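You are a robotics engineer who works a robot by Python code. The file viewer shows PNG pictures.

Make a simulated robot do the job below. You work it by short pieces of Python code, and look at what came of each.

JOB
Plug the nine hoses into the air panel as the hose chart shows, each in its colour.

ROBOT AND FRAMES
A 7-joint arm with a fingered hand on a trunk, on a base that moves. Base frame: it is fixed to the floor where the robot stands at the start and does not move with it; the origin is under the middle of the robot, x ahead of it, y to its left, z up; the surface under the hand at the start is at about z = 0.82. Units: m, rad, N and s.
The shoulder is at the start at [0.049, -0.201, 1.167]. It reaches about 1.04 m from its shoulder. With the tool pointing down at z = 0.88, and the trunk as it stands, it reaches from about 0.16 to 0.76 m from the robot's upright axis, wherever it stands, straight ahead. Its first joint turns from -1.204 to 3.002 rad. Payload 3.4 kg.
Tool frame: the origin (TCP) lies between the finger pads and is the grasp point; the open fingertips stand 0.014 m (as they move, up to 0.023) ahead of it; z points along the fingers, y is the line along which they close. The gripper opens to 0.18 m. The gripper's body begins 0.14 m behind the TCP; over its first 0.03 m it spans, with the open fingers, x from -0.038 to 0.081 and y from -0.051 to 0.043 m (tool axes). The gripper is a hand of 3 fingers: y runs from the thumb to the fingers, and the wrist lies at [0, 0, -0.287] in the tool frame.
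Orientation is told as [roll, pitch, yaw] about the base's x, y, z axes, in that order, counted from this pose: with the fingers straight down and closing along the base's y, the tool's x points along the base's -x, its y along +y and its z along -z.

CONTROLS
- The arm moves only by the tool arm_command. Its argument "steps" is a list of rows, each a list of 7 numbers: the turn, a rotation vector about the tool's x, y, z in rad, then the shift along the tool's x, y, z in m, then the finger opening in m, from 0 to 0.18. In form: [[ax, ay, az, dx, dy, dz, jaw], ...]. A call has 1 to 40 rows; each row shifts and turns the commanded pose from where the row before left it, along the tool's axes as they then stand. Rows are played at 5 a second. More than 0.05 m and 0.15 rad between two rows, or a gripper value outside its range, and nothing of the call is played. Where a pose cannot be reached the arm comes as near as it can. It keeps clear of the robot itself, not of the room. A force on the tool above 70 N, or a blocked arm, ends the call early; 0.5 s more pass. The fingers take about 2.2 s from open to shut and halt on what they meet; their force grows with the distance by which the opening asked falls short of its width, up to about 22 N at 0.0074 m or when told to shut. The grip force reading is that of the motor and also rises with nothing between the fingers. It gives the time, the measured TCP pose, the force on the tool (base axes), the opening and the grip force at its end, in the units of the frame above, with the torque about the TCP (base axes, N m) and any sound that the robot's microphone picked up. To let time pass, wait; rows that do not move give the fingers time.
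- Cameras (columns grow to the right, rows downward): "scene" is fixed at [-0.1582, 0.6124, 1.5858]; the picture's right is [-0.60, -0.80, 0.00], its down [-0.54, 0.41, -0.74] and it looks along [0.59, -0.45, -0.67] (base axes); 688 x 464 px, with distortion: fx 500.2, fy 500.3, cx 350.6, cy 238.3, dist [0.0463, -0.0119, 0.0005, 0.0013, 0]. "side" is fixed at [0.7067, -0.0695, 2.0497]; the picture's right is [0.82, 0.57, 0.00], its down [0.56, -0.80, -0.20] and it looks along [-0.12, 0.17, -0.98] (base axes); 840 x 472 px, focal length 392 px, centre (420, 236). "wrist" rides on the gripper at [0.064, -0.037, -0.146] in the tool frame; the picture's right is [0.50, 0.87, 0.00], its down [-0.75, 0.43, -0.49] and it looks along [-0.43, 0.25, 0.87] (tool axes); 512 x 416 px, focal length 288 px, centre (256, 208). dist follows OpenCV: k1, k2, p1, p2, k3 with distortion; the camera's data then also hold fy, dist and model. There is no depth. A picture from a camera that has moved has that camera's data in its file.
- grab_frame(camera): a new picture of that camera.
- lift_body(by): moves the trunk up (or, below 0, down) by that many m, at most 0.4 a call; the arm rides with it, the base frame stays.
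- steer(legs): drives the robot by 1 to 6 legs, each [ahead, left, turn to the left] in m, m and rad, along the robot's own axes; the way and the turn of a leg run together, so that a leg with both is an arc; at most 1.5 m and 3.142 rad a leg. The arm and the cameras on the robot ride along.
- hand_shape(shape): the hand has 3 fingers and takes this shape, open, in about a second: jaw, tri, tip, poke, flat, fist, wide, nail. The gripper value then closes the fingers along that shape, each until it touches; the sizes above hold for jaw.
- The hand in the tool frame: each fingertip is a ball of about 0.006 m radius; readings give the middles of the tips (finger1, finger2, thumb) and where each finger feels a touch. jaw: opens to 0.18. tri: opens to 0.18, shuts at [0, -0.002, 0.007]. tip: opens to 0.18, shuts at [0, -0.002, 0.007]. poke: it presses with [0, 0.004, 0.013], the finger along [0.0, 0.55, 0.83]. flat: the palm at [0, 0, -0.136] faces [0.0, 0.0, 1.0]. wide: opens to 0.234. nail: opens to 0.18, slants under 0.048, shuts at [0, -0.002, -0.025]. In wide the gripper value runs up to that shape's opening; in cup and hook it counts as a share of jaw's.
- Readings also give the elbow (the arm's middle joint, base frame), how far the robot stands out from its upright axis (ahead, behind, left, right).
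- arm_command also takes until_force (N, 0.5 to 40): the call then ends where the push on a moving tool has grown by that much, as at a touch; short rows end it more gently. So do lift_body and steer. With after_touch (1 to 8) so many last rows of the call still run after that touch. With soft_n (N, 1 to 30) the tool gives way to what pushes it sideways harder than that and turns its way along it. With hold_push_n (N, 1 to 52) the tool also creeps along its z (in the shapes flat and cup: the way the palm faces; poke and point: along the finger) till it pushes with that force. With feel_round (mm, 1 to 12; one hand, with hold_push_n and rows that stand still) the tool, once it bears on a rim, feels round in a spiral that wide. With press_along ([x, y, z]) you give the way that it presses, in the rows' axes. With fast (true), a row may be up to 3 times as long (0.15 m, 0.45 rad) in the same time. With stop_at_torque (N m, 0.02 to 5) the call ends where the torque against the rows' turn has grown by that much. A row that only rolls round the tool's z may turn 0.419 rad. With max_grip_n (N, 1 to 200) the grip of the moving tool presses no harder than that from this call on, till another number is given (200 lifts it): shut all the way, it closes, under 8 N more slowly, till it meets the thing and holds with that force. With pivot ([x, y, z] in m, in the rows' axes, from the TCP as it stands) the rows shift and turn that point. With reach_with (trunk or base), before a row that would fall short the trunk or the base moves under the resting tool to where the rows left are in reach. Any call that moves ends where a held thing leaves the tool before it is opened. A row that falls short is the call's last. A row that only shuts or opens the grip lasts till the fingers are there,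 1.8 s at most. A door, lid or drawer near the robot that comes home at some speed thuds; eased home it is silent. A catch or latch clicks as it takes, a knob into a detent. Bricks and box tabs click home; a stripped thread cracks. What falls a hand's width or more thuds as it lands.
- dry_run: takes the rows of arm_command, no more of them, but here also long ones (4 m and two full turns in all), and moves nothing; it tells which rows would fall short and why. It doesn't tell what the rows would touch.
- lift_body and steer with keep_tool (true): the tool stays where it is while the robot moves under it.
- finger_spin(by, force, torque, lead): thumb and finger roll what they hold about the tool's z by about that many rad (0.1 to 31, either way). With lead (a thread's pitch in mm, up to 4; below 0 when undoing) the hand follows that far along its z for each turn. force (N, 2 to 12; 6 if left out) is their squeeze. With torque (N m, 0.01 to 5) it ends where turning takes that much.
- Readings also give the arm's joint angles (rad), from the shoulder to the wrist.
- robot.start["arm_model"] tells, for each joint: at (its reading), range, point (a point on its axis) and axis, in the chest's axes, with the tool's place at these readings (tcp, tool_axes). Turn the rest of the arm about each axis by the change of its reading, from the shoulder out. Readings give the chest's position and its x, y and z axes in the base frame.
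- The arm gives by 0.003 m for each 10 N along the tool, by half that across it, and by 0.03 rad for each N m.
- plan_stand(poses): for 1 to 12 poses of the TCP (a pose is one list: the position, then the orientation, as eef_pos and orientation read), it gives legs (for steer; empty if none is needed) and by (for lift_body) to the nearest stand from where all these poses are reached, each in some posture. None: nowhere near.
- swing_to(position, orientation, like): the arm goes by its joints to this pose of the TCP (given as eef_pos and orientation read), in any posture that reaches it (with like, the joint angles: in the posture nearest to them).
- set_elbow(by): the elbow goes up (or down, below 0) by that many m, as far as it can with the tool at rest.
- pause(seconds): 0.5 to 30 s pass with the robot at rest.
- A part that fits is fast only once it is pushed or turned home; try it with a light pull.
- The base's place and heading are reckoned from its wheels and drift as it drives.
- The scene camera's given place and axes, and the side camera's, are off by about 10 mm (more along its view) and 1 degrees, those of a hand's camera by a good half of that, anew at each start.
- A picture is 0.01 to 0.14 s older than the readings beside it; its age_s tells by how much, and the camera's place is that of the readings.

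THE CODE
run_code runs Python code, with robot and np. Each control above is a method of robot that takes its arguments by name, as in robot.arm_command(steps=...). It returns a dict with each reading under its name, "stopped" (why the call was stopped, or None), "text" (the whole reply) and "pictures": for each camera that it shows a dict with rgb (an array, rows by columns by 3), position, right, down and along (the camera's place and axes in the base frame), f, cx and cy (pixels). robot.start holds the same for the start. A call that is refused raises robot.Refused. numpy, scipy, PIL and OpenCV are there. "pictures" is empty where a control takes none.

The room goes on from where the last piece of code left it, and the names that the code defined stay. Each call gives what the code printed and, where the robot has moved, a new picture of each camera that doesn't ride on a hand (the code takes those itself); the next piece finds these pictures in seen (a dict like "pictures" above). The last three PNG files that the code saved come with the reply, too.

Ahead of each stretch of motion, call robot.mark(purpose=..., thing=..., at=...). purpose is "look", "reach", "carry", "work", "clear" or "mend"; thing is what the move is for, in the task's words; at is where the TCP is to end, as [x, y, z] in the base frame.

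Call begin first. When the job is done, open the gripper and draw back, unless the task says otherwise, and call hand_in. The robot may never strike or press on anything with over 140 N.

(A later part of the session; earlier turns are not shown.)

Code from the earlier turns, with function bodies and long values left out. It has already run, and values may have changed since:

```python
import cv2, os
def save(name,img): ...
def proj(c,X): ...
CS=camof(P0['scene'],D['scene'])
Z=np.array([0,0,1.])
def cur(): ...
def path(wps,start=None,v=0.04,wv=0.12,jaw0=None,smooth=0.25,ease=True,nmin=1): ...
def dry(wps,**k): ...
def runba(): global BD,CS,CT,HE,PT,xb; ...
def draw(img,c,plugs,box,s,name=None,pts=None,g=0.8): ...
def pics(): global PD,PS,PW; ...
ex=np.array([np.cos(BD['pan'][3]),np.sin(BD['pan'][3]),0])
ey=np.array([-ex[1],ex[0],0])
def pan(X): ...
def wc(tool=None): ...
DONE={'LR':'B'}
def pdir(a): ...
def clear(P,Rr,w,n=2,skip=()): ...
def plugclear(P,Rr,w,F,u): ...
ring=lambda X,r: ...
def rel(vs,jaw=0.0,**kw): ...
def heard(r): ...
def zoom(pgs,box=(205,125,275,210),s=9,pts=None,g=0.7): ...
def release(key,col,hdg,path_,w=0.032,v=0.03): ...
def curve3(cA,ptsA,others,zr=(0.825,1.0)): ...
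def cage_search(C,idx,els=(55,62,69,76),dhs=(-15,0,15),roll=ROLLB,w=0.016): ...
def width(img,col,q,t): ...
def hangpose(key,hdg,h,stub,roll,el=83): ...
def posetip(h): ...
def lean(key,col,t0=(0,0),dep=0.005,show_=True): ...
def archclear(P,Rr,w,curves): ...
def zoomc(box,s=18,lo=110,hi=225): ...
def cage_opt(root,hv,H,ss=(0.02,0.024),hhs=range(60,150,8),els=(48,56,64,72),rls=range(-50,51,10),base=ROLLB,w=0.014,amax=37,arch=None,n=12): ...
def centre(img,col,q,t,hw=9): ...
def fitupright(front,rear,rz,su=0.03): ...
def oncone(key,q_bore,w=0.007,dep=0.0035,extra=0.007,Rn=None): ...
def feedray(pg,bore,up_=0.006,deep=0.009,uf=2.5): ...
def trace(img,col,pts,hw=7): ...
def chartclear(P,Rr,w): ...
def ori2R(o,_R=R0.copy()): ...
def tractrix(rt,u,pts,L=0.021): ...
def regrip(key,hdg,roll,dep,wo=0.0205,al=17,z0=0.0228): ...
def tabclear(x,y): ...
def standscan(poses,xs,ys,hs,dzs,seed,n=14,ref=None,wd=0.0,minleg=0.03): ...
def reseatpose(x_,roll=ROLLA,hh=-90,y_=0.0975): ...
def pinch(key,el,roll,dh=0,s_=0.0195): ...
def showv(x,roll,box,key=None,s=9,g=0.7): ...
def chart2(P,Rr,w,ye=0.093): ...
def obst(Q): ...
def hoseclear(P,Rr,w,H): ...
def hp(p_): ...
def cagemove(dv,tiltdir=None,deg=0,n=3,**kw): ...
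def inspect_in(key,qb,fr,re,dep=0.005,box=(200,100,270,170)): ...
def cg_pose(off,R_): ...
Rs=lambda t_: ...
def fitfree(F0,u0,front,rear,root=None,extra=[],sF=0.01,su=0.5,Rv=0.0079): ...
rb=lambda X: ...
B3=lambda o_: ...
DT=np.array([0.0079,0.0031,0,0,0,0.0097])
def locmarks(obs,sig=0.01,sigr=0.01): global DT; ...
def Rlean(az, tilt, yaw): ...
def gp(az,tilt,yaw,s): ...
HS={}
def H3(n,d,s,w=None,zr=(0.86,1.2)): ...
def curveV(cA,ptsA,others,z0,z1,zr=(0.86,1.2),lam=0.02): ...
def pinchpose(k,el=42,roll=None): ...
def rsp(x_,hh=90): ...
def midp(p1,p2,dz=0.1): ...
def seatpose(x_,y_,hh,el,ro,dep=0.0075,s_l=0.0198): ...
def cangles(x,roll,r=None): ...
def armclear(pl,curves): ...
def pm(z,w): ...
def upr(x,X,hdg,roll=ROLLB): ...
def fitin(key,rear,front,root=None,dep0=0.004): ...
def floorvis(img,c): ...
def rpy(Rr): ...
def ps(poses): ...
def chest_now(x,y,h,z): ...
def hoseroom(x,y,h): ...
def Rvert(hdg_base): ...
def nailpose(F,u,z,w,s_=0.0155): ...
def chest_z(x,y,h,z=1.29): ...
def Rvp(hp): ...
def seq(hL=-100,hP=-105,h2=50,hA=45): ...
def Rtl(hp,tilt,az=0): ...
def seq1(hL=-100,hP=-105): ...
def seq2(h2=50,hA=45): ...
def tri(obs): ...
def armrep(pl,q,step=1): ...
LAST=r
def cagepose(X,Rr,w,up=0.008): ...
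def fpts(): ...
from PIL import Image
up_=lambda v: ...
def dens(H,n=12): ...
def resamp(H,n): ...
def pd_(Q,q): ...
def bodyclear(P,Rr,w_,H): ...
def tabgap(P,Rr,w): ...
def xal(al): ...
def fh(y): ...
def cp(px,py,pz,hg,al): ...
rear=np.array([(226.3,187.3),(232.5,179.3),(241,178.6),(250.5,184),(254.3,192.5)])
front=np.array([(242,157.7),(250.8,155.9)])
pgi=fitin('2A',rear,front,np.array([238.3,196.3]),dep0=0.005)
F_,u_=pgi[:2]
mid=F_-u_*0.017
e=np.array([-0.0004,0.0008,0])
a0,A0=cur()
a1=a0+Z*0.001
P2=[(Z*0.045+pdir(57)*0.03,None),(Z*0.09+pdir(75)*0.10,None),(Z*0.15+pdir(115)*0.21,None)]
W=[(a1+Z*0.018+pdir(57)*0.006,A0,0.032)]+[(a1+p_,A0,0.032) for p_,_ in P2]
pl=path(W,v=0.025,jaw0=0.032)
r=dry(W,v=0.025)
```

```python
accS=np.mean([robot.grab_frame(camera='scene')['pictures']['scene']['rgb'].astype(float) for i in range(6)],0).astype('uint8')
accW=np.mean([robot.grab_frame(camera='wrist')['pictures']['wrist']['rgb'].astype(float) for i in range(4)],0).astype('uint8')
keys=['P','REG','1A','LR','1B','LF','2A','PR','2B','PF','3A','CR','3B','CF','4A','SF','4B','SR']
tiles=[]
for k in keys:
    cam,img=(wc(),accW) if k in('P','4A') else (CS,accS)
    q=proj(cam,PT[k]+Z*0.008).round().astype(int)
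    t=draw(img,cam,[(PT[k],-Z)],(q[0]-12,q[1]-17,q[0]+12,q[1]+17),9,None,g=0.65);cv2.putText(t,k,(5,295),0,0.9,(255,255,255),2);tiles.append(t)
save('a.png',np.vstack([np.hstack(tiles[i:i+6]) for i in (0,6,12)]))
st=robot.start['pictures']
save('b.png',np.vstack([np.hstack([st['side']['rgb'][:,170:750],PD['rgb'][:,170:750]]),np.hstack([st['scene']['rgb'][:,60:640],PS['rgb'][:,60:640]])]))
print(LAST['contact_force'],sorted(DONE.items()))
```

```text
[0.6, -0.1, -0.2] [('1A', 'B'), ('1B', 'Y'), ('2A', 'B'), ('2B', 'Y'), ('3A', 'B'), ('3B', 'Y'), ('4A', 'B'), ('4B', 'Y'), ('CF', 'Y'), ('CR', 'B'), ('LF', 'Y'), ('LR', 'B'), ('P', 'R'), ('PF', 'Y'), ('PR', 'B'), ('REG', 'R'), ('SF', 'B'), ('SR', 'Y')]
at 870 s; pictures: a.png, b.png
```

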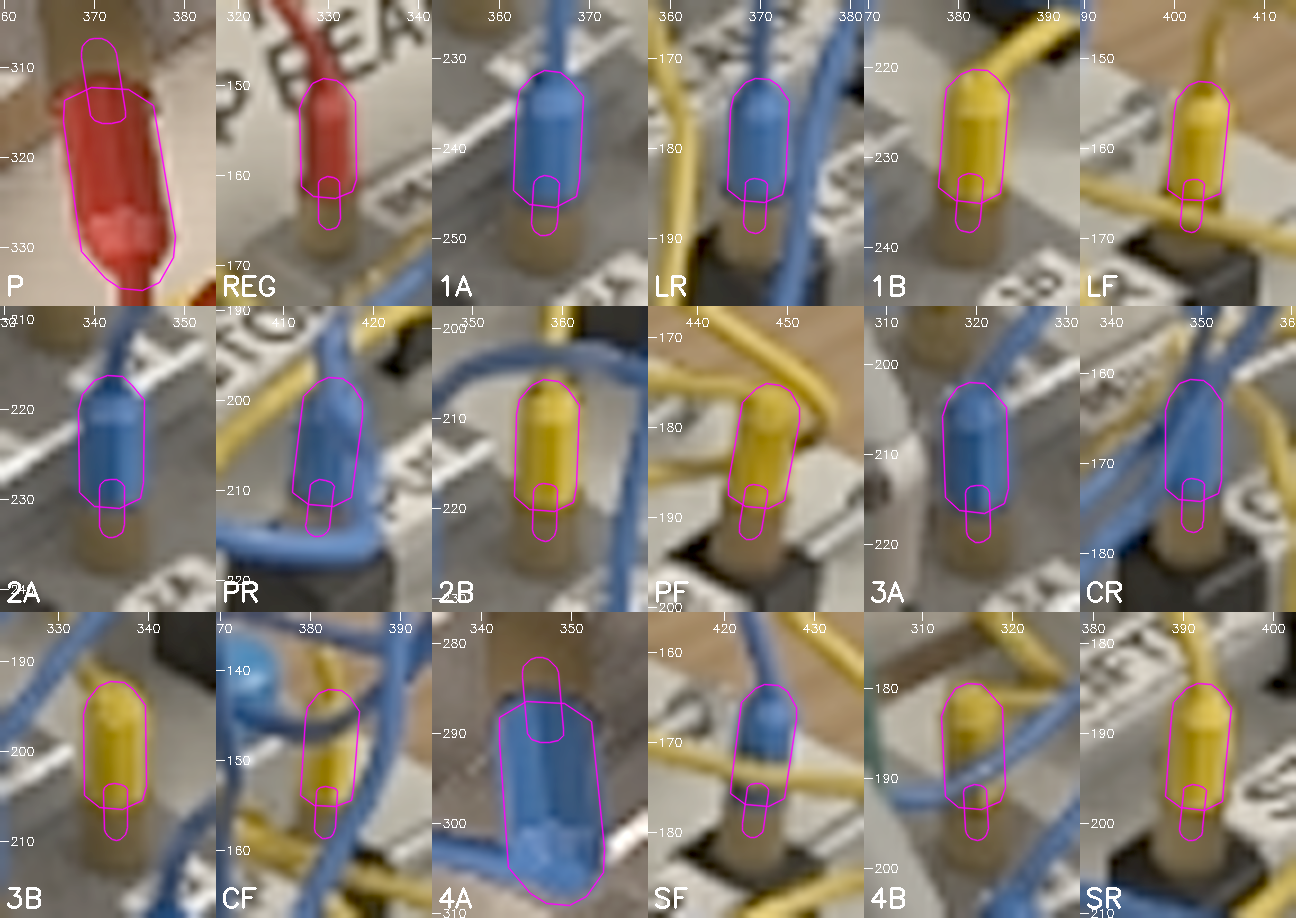

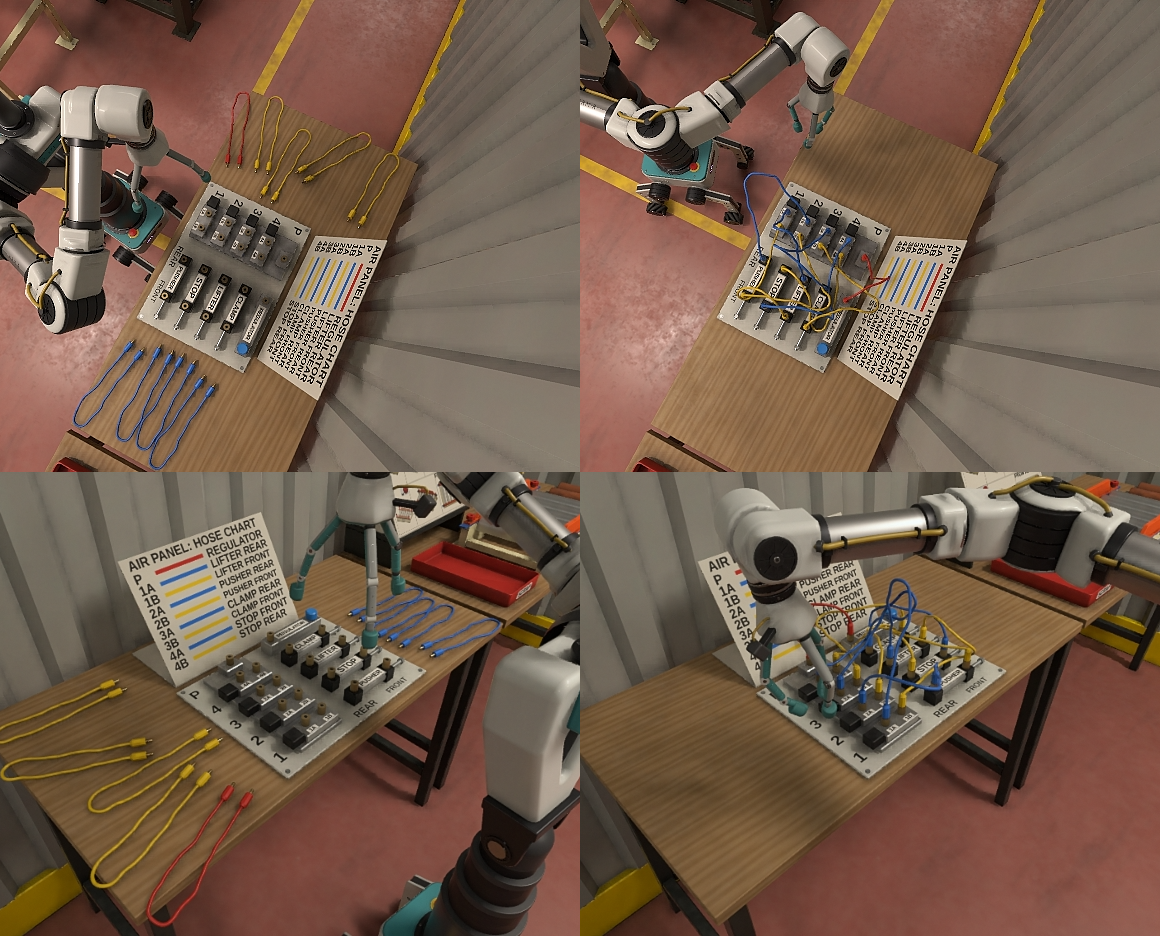

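Request:
hand_in()

```text
Handed in.
```

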